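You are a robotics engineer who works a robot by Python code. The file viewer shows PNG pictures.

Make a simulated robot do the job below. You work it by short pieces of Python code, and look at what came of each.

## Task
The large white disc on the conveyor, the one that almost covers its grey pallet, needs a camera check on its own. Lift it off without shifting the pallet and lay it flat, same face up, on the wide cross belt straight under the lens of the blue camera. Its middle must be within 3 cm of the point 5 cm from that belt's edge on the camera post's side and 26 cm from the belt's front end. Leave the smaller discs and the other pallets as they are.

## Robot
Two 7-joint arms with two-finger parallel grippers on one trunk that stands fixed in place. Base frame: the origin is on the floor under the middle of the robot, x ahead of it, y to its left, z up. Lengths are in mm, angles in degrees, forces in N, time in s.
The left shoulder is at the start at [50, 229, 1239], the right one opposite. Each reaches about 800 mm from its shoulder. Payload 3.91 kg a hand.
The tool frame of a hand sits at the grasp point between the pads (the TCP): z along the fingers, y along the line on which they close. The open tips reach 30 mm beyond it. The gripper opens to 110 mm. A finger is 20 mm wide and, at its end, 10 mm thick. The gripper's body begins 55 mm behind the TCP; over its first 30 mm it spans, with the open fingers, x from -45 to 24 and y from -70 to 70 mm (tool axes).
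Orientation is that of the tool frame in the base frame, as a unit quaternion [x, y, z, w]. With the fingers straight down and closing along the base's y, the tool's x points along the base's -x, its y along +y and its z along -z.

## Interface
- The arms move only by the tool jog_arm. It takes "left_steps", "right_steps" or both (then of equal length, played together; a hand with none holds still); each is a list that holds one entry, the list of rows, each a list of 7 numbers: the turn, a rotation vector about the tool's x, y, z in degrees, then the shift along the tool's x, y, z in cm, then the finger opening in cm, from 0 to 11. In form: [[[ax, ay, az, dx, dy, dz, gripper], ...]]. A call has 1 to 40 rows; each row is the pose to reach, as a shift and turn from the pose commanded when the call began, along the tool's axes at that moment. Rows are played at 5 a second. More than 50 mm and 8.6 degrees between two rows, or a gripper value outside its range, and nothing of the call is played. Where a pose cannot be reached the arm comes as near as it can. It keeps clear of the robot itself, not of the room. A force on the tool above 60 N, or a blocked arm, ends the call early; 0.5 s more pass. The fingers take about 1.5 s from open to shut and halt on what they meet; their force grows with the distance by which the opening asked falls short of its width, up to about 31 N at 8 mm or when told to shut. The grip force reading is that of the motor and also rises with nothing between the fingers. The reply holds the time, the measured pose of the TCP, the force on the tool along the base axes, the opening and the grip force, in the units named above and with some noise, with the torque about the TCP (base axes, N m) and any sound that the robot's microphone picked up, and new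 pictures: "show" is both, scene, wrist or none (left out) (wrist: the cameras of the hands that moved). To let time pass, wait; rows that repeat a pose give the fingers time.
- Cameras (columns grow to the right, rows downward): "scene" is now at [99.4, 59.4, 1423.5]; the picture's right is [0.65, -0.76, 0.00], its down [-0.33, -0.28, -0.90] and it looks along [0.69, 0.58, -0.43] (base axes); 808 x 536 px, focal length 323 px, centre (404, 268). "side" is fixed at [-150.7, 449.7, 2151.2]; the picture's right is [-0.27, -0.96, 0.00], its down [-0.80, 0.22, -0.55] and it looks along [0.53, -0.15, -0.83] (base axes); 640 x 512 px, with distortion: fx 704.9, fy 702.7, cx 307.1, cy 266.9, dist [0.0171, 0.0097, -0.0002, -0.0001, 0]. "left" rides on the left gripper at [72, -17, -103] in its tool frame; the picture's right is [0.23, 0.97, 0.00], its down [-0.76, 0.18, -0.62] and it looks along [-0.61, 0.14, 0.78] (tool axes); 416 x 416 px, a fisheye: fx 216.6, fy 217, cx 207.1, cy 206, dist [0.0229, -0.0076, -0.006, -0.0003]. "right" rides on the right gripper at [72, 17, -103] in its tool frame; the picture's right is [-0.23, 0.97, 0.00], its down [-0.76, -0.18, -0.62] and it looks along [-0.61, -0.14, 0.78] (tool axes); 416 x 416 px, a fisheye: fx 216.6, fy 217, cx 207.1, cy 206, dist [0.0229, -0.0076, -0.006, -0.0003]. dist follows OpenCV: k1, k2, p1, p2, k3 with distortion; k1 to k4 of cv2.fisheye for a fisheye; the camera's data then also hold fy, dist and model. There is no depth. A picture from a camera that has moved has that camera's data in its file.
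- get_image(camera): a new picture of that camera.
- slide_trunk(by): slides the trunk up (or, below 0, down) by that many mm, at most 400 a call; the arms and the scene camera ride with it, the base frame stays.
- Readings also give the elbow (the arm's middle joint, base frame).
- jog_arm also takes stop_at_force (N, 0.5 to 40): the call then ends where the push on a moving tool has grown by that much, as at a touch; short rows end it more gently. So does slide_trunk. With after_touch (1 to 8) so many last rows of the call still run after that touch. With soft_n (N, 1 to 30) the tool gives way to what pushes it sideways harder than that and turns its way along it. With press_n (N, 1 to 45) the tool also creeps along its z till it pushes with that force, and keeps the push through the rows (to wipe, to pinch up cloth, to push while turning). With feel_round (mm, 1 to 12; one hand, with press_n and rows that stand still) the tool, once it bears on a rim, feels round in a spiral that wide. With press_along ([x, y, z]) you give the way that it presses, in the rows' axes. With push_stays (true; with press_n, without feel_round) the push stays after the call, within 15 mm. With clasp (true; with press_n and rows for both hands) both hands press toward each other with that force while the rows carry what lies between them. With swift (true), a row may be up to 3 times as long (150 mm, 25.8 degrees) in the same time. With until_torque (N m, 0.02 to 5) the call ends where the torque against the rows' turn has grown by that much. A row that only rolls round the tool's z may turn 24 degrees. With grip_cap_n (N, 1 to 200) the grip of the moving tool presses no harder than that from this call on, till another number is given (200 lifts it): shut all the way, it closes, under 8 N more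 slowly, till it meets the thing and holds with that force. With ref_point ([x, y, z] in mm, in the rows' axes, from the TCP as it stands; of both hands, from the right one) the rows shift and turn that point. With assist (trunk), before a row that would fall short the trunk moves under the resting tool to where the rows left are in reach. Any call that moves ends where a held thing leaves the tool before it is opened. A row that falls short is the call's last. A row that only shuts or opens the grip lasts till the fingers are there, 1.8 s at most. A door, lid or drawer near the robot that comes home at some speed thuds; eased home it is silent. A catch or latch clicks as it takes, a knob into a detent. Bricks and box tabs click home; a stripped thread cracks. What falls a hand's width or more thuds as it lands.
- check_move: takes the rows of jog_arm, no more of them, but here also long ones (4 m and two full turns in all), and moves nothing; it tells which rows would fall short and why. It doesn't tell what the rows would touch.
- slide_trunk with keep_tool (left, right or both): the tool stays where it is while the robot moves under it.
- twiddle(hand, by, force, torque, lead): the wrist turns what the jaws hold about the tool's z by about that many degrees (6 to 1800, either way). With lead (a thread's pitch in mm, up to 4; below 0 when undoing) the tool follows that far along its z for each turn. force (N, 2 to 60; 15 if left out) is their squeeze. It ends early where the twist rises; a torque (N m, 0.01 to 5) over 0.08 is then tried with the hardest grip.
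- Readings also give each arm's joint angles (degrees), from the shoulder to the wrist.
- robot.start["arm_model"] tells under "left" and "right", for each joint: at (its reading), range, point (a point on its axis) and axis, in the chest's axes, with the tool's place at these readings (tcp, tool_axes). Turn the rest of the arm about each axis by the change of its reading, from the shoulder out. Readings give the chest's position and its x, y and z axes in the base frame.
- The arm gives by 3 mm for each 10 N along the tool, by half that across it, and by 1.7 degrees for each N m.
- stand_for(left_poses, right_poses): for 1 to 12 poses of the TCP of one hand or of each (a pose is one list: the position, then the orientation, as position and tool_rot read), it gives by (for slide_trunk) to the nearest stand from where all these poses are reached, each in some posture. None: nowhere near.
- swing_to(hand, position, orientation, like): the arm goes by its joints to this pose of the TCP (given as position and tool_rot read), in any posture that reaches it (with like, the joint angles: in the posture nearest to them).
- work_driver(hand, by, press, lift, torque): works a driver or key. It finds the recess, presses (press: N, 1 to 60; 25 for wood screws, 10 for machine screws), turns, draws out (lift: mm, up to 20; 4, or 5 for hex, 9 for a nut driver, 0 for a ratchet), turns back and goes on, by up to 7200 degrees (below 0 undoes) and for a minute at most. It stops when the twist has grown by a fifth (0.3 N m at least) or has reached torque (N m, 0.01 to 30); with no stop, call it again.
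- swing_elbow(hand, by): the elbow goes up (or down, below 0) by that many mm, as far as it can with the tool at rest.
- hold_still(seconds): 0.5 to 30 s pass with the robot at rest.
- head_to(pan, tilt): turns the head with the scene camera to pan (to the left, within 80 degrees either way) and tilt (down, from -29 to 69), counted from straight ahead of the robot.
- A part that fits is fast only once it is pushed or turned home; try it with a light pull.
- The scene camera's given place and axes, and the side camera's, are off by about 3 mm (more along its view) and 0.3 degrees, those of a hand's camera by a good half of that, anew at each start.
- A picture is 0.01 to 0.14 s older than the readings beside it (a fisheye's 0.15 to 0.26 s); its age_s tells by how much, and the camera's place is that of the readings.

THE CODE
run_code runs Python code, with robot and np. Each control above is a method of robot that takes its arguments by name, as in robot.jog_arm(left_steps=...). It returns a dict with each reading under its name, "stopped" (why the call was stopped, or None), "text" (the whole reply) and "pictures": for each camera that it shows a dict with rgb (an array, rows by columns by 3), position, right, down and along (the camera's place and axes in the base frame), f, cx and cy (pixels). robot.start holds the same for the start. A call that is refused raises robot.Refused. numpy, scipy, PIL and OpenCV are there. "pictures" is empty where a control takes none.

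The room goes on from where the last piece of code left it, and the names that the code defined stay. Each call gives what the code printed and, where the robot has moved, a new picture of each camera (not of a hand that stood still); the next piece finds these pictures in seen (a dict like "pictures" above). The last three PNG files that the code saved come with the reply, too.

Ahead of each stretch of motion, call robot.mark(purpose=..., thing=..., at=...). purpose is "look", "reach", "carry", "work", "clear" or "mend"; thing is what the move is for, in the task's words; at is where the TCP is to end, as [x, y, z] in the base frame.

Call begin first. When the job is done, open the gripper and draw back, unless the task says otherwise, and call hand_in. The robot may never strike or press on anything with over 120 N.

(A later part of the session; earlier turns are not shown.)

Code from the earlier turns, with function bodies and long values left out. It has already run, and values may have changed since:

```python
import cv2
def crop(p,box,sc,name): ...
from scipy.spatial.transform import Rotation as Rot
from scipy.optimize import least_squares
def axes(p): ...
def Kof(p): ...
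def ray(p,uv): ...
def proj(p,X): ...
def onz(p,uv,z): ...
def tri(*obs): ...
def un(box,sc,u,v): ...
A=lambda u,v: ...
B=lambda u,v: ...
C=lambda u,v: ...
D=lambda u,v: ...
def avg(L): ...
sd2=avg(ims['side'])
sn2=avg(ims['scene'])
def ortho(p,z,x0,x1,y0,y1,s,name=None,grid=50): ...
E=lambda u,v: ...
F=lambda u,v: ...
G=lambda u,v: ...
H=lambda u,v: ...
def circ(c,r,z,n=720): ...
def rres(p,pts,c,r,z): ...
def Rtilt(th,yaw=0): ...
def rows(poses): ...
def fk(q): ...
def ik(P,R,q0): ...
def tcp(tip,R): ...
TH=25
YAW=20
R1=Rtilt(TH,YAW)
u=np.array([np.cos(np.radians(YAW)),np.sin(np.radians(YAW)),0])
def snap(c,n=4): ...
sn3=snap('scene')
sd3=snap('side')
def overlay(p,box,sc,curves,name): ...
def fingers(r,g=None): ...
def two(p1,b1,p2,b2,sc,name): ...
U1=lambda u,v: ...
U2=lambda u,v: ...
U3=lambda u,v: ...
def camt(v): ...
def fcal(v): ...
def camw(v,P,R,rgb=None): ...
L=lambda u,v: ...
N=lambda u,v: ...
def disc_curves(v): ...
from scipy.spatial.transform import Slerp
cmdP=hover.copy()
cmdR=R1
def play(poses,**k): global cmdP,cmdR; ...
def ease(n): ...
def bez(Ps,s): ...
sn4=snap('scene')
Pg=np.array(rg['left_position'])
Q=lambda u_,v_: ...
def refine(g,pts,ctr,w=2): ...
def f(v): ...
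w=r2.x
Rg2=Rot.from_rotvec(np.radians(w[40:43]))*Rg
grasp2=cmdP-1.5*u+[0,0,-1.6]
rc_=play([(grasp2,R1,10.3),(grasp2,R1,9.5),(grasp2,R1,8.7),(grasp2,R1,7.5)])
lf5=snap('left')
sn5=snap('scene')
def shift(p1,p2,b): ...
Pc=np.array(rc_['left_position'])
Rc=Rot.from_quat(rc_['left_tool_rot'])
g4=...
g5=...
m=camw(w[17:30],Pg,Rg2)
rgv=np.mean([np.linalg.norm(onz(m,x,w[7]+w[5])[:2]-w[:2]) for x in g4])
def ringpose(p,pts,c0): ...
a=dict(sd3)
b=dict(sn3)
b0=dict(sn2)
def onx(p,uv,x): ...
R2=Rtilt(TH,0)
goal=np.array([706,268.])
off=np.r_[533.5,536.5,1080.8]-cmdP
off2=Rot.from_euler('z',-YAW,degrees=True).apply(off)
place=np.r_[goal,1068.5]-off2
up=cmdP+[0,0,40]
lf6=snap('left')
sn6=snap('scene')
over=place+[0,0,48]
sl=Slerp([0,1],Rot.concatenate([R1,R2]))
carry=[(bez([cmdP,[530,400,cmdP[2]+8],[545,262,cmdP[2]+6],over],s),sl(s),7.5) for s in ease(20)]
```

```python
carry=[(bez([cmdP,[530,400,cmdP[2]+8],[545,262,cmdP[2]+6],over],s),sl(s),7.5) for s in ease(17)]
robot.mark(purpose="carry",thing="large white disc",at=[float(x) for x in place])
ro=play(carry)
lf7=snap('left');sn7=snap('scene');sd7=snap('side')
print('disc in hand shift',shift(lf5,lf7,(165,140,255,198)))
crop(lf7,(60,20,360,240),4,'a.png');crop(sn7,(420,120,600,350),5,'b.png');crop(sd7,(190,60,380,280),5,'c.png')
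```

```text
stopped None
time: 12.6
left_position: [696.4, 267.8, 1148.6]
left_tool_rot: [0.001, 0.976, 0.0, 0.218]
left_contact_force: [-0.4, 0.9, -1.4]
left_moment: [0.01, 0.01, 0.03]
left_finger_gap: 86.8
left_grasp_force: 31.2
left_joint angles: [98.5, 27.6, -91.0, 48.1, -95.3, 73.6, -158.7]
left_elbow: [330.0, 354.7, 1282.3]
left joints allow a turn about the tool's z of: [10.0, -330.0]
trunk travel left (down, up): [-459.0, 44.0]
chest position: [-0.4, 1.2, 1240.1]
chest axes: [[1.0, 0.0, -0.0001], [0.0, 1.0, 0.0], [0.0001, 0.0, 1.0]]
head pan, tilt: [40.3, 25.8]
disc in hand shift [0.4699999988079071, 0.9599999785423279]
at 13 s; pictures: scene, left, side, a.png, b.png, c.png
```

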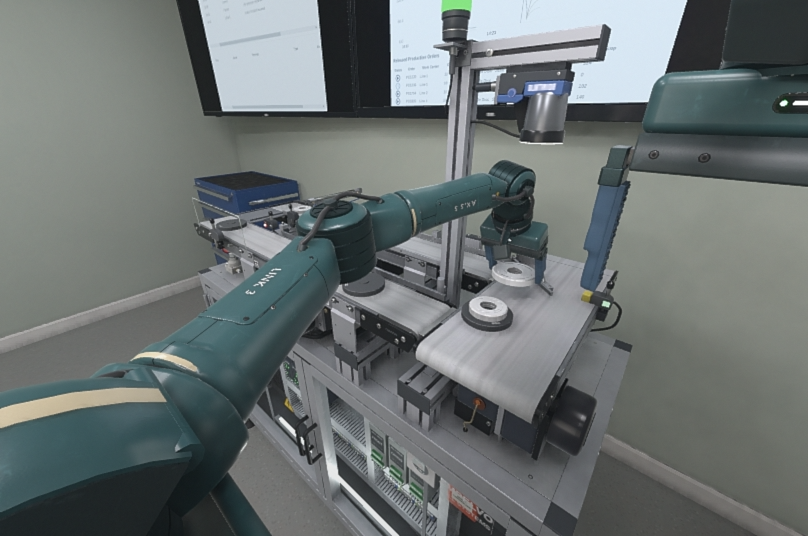

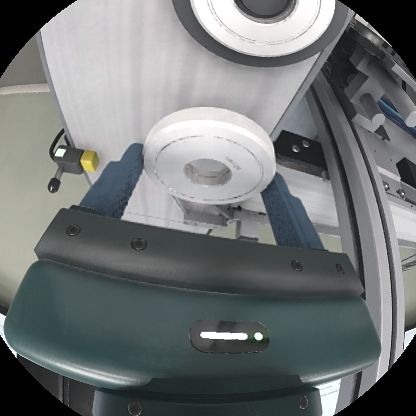

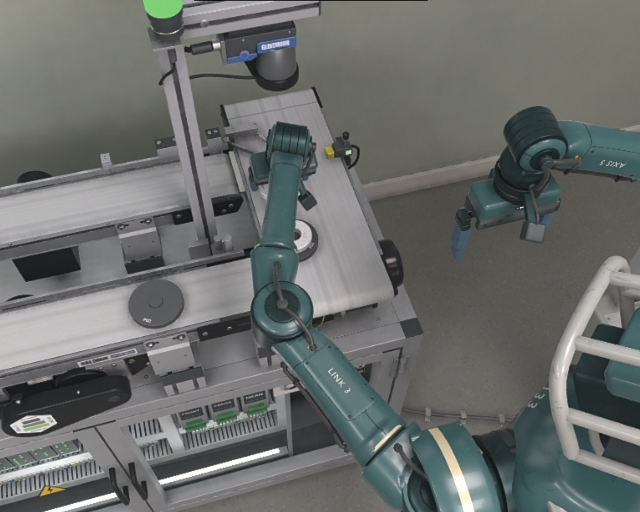

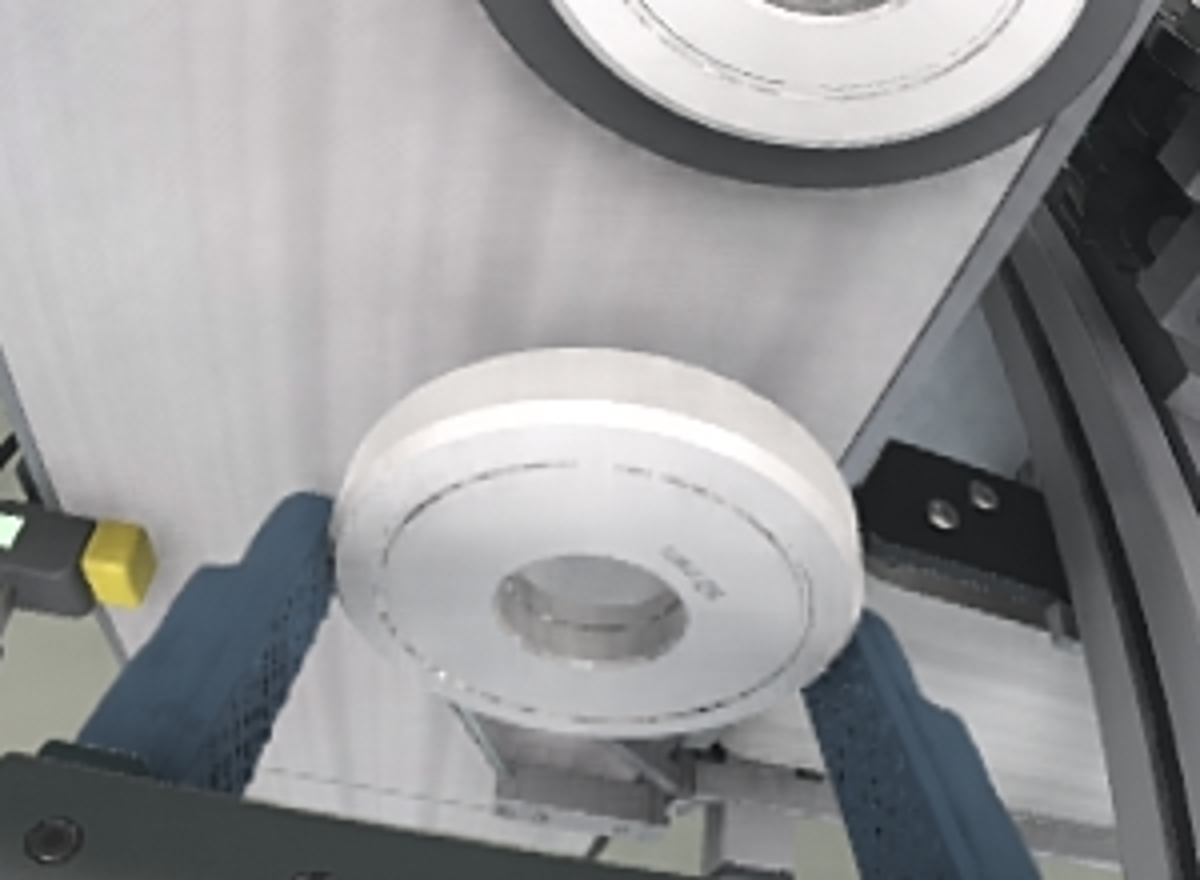

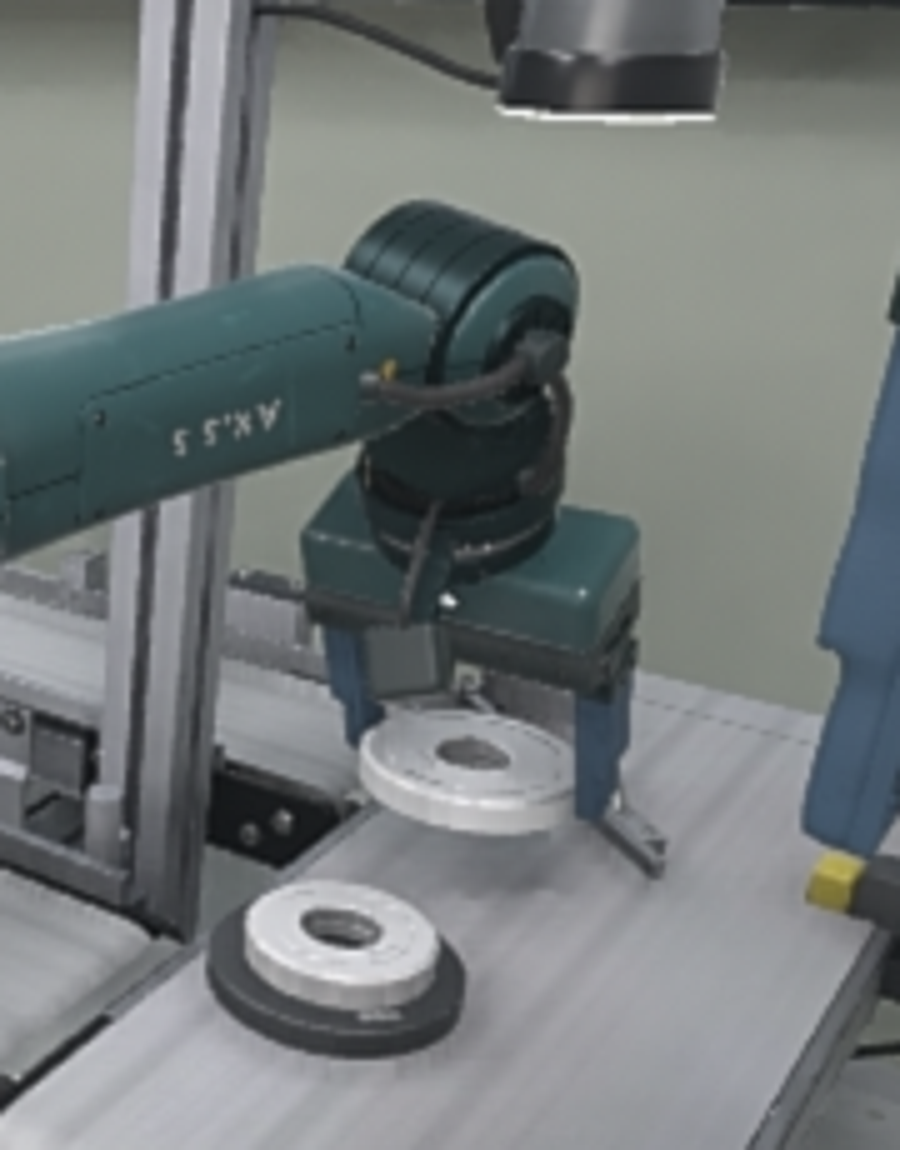

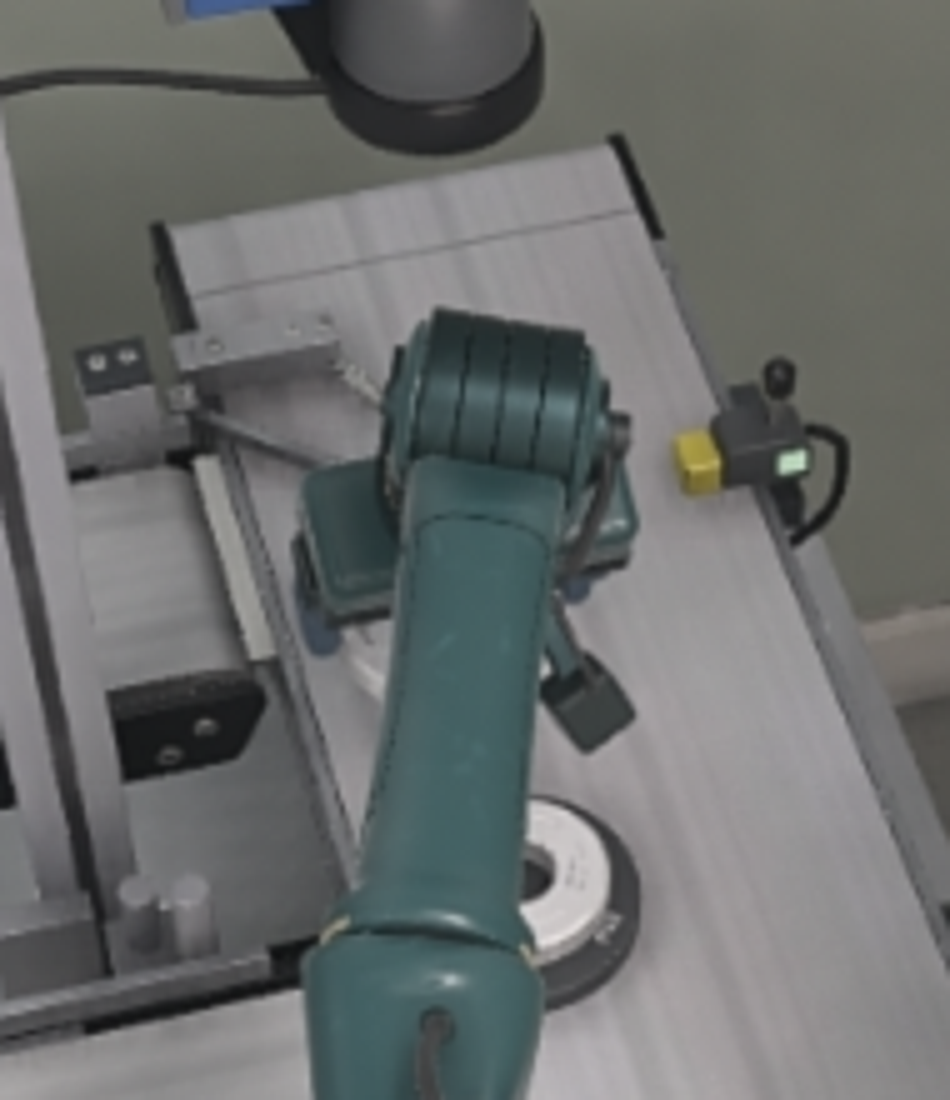

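```python
Po=np.array(ro['left_position']);Ro=Rot.from_quat(ro['left_tool_rot']);m7=camw(w[17:30],Po,Ro,lf7['rgb'])
T=lambda a,b:un((60,20),4,a,b)
print('held',ringpose(m7,g5,[704,268,1130]))
pp=np.array([onz(m7,T(*q),1080)[:2] for q in [(500,35),(570,102),(680,163),(820,189),(950,170),(1040,125)]])
s=least_squares(lambda x:np.linalg.norm(pp-x[:2],axis=1)-x[2],[600,270,48]);print('small pallet',s.x,pp[:,0].max())
print('edge',[onz(m7,T(*q),1068.5) for q in [(1030,150),(950,280),(845,450),(5,365),(60,500)]])
overlay(m7,(60,0,360,240),4,[(circ([704,268],44,1068.5),(255,0,0))],'a.png')
```

```text
held (array([ 701.5,  268.3, 1131.8]), array([0.9, 1. ]), np.float64(0.2816737378606144))
small pallet [598.9 270.9  48.7] 647.2967948407784
edge [array([ 627.2,  321.2, 1068.5]), array([ 657.9,  320.8, 1068.5]), array([ 706.5,  320.5, 1068.5]), array([ 724.3,  119.9, 1068.5]), array([ 776.3,  121.2, 1068.5])]
at 13 s; pictures: a.png
```

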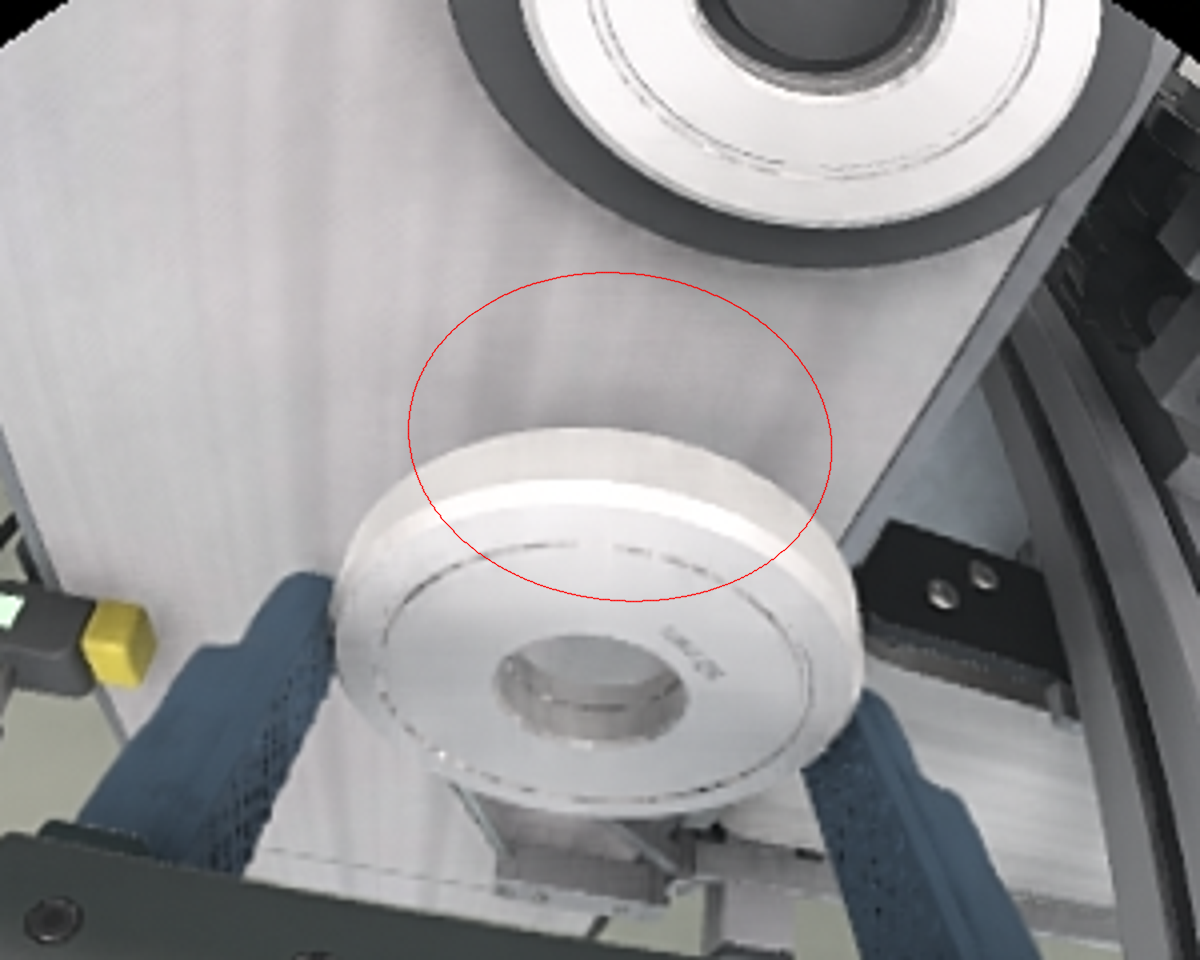

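```python
robot.mark(purpose="carry",thing="large white disc",at=[float(x) for x in place])
zs=[44,39,34,29,24,19,14,10,7,4.5,2.5,1,-0.2,-1.4,-2.6,-3.8,-5]
rp=play([(place+[0.5,0,z],R2,7.5) for z in zs],stop_at_force=3.5)
lf8=snap('left');sn8=snap('scene')
crop(lf8,(60,20,360,240),4,'a.png');crop(sn8,(450,240,570,340),9,'b.png')
```

```text
stopped stopped in row 16 (left hand): the force on the tool changed by as much as was asked; the commanded pose now lies on the row's line, as far along as the tool got
time: 16.3
left_position: [698.8, 268.3, 1101.3]
left_tool_rot: [0.001, 0.976, 0.0, 0.218]
left_contact_force: [0.3, 0.2, 1.3]
left_moment: [0.06, 0.0, -0.04]
left_finger_gap: 86.8
left_grasp_force: 31.4
left_joint angles: [94.2, 28.4, -91.9, 49.9, -96.9, 69.0, -157.0]
left_elbow: [331.0, 356.5, 1257.9]
left joints allow a turn about the tool's z of: [10.0, -330.0]
trunk travel left (down, up): [-460.0, 43.0]
chest position: [-0.5, 1.2, 1240.1]
chest axes: [[1.0, 0.0, 0.0], [0.0, 1.0, 0.0], [0.0, 0.0, 1.0]]
head pan, tilt: [40.3, 25.8]
stopped in row 16 (left hand): the force on the tool changed by as much as was asked; the commanded pose now lies on the row's line, as far along as the tool got
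at 16 s; pictures: scene, left, side, a.png, b.png
```

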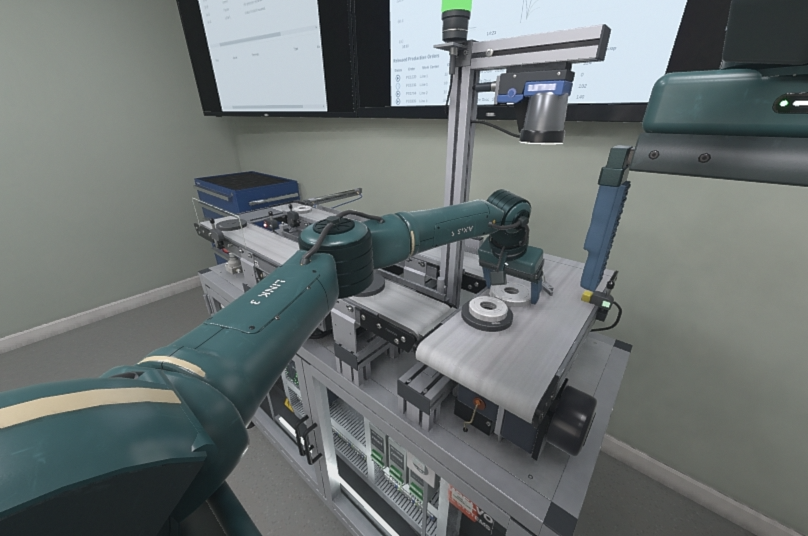

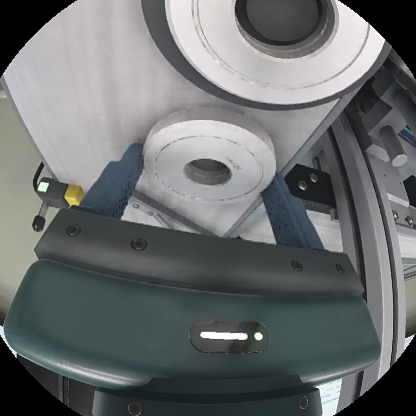

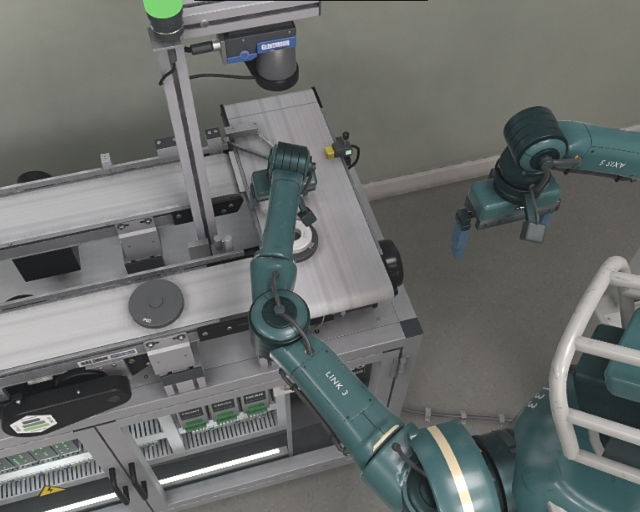

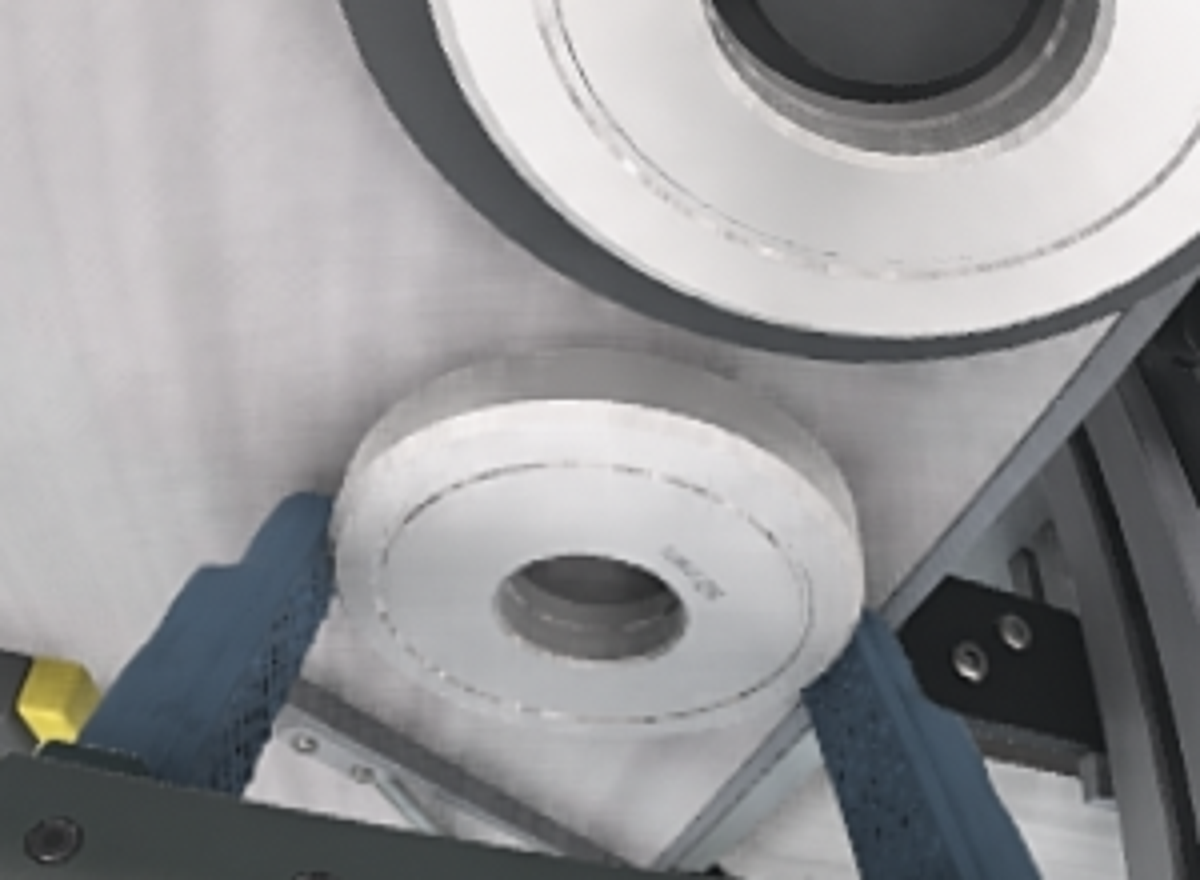

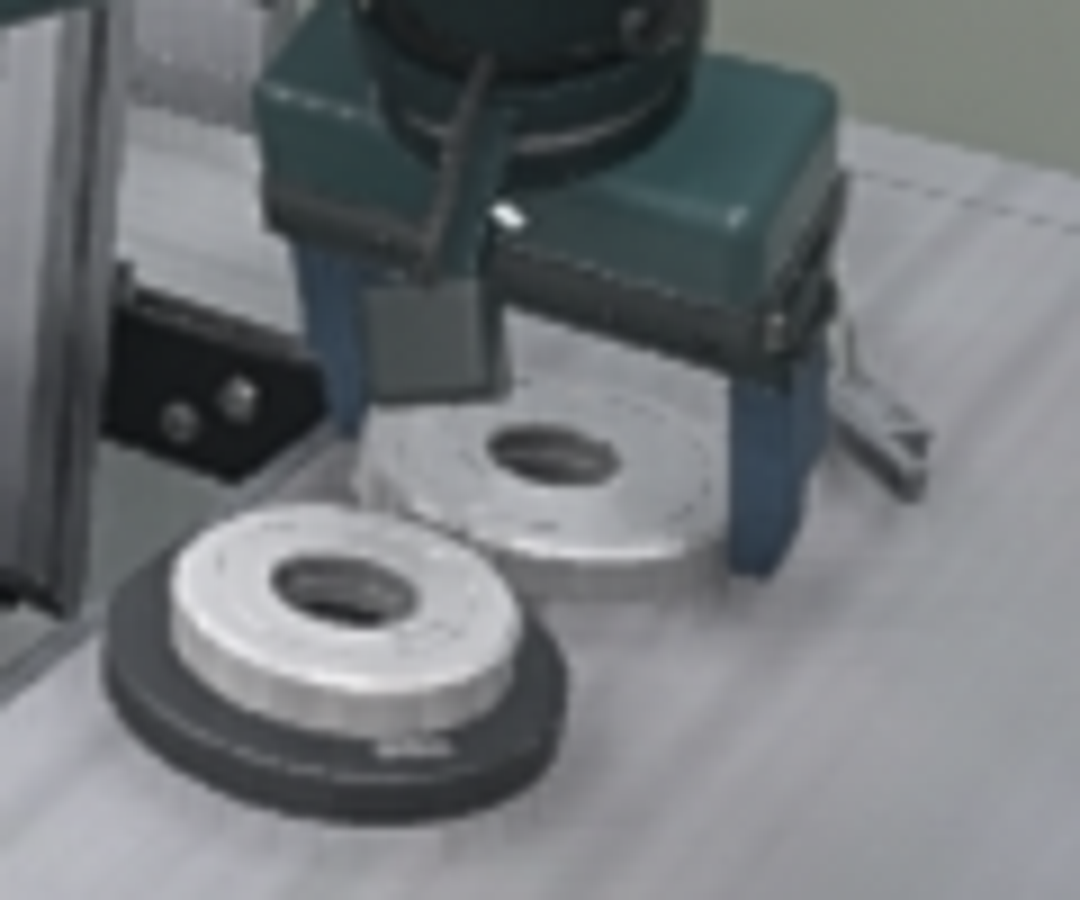

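```python
p0=cmdP.copy();Rk=cmdR;end=np.array([440,340,1215.])
ret=[(p0,Rk,9.8)]
for s in ease(15):
    p=bez([p0,p0+[-8,0,75],[600,275,1190],end],s);ret.append((p,Rk,9.8 if p[2]-p0[2]<8 else 11))
ck=robot.check_move(left_steps=rows(ret));print(ck['text'],np.array([x[0] for x in ret]))
if 'every row' in ck['text']:
    robot.mark(purpose="clear",thing="large white disc",at=[float(x) for x in end])
    re_=play(ret)
    sd9=snap('side');sn9=snap('scene')
    a=dict(sd9);a['position']=sd9['position']+w[8:11]
    ortho(a,1081.5,400,850,80,650,2,'a.png');crop(sn9,(450,240,570,340),9,'b.png')
    two(sd2,(120,266,194,336),sd9,(120,266,194,336),8,'c.png')
    print('small disc shift px',shift(sd2,sd9,(264,225,322,266)),'pallet shift px',shift(sd2,sd9,(135,324,180,331)))
```

```text
every row is in reach [[ 698.8  268.3 1101.3]
 [ 698.5  268.3 1104.1]
 [ 697.   268.4 1111.8]
 [ 693.6  268.6 1122.8]
 [ 687.   269.2 1135.5]
 [ 676.1  270.6 1148.5]
 [ 660.2  273.  1160.9]
 [ 638.9  277.1 1171.9]
 [ 612.7  283.  1181.5]
 [ 582.6  290.8 1189.6]
 [ 550.3  300.3 1196.6]
 [ 517.7  310.9 1202.5]
 [ 487.7  321.6 1207.5]
 [ 462.8  330.9 1211.4]
 [ 446.1  337.5 1214. ]
 [ 440.   340.  1215. ]]
stopped None
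time: 20.2
left_position: [439.9, 339.8, 1216.5]
left_tool_rot: [0.0, 0.976, 0.002, 0.216]
left_contact_force: [-0.1, 0.3, 0.0]
left_moment: [0.02, -0.01, 0.0]
left_finger_gap: 109.8
left_grasp_force: 0.0
left_joint angles: [110.1, 73.9, -83.6, 115.2, -90.6, 92.2, -138.9]
left_elbow: [147.2, 520.3, 1280.0]
left joints allow a turn about the tool's z of: [30.0, -310.0]
trunk travel left (down, up): [-460.0, 43.0]
chest position: [-0.6, 1.2, 1240.1]
chest axes: [[1.0, 0.0, 0.0001], [0.0, 1.0, 0.0], [-0.0001, 0.0, 1.0]]
head pan, tilt: [40.3, 25.8]
small disc shift px [-0.15000000596046448, -1.2200000286102295] pallet shift px [-0.75, 0.009999999776482582]
at 20 s; pictures: scene, left, side, a.png, b.png, c.png
```

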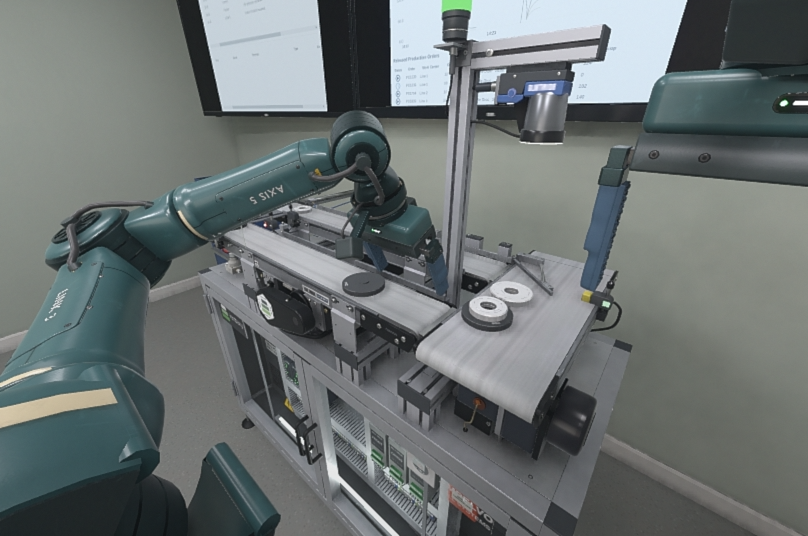

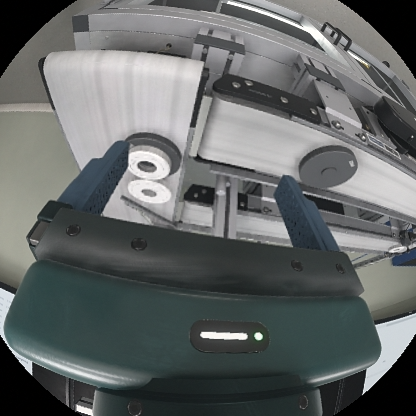

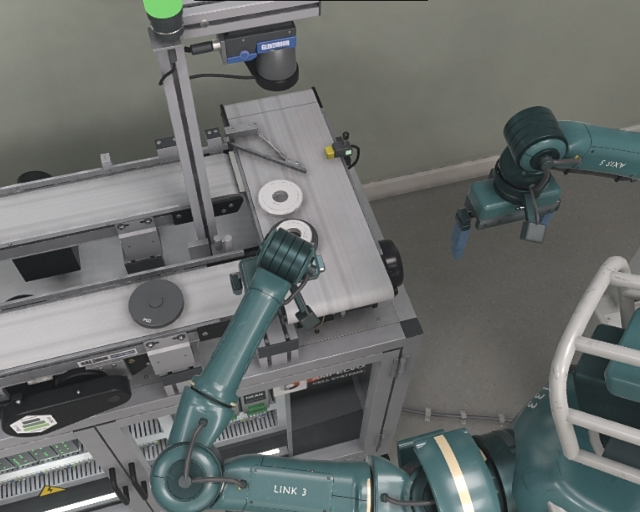

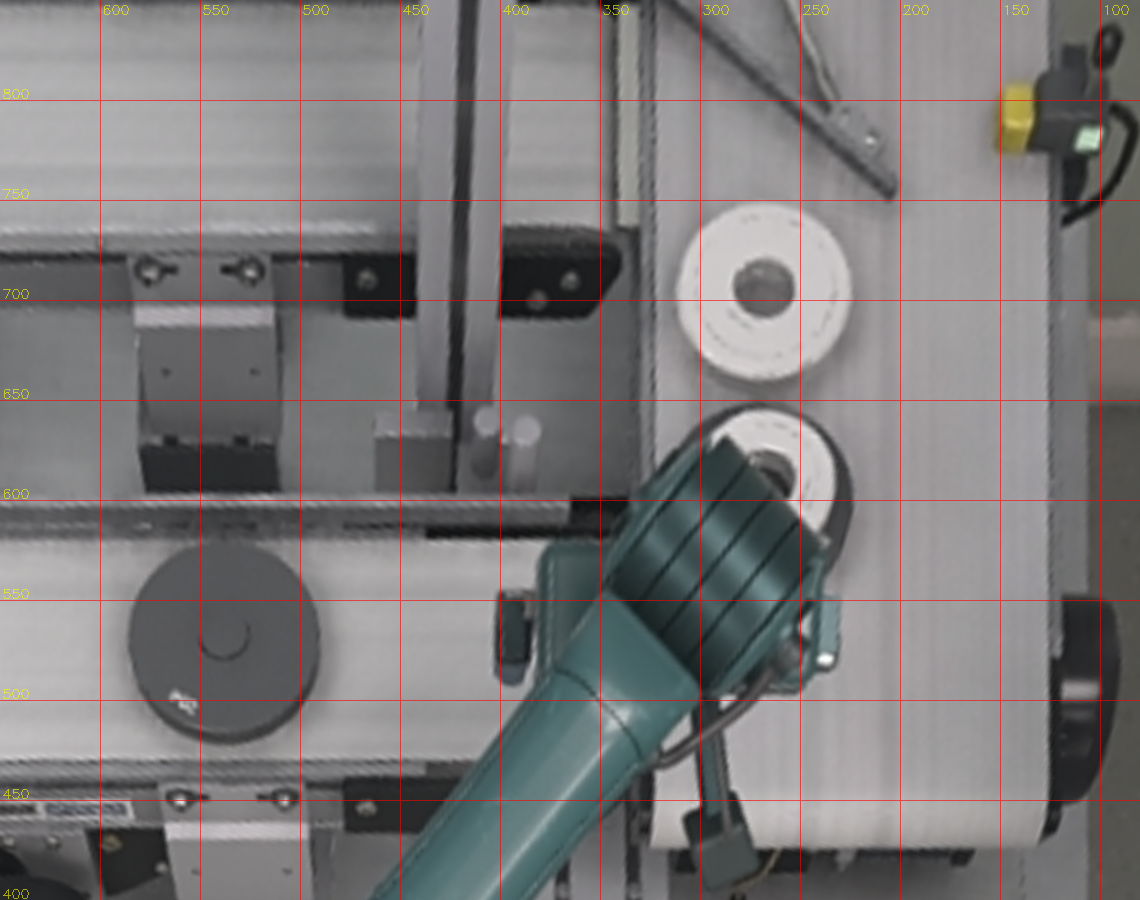

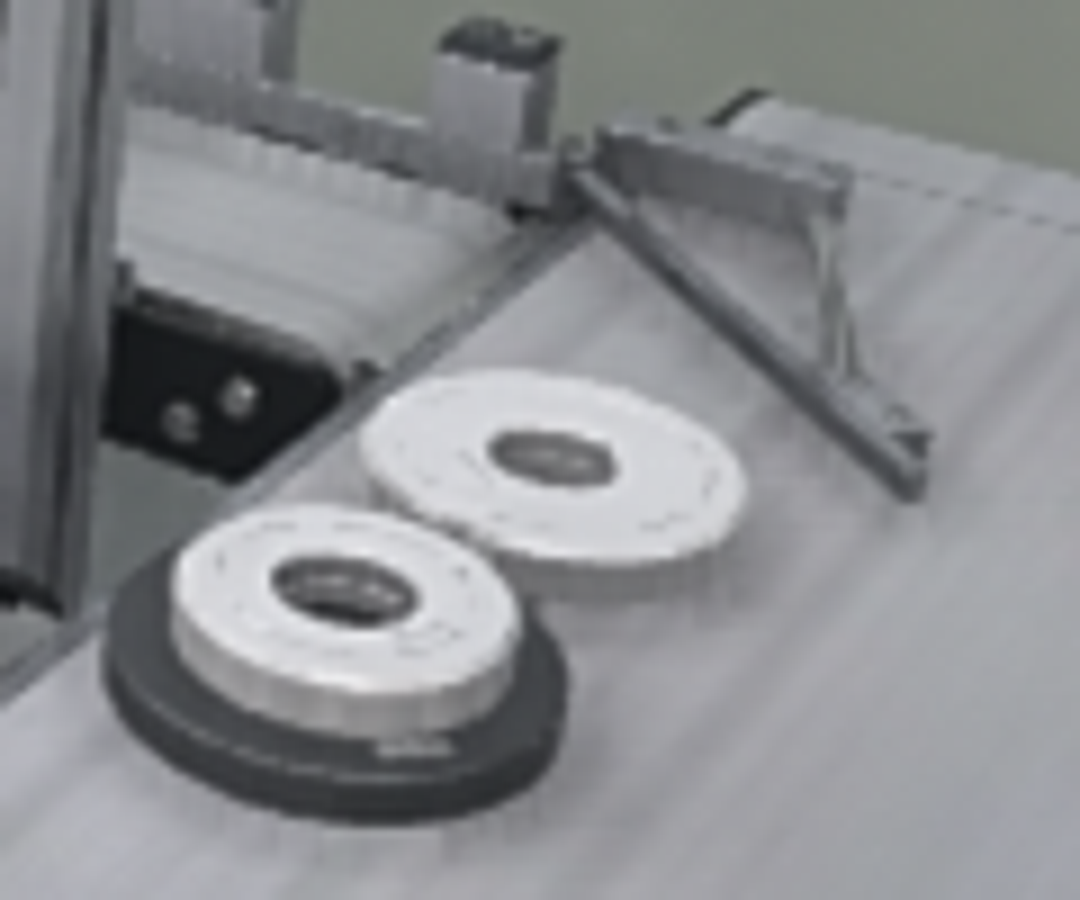

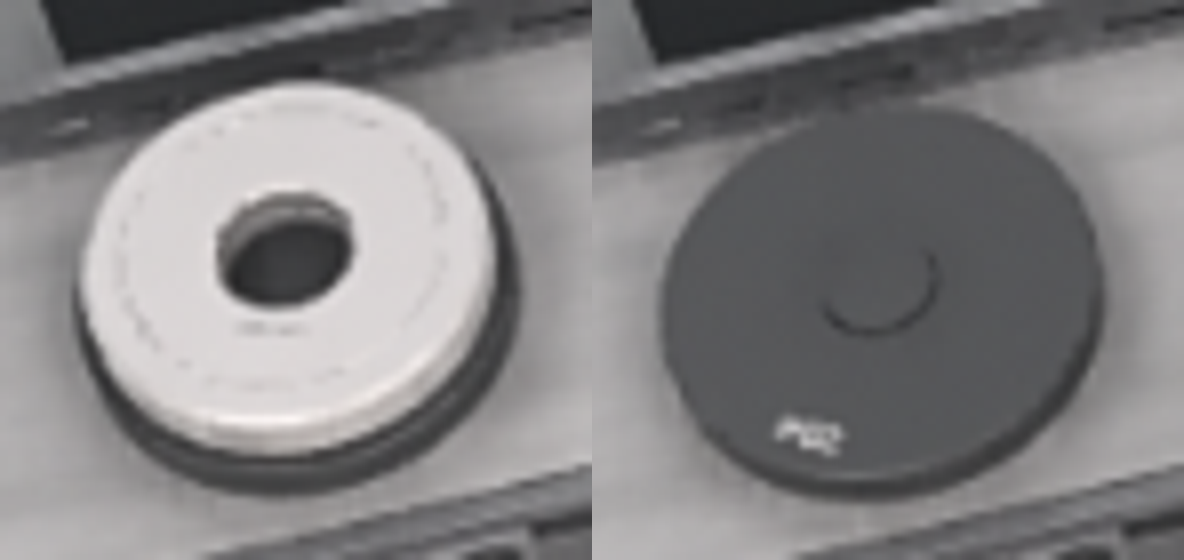

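```python
print('small disc: scene',shift(sn7,sn9,(460,306,516,335)),'side, visible part',shift(sd2,sd9,(295,218,322,231)))
b=dict(sn9);b['position']=sn9['position']+w[11:14]
print('disc middle',onz(b,un((450,240),9,553,457),1081.5),onz(a,(280.5,196.5),1081.5))
m9=camw(w[17:30],np.array(re_['left_position']),Rot.from_quat(re_['left_tool_rot']))
print('front end of belt',onz(m9,(125,52),1050),onz(m9,(190,59),1050))
```

```text
small disc: scene [0.11999999731779099, -0.05999999865889549] side, visible part [0.05999999865889549, 0.05999999865889549]
disc middle [ 705.3  264.5 1081.5] [ 704.2  267.2 1081.5]
front end of belt [ 444.6  231.6 1050. ] [ 443.1  306.5 1050. ]
at 20 s; pictures: none, as the robot has not moved
```

Request:
hand_in()

```text
Handed in.
```

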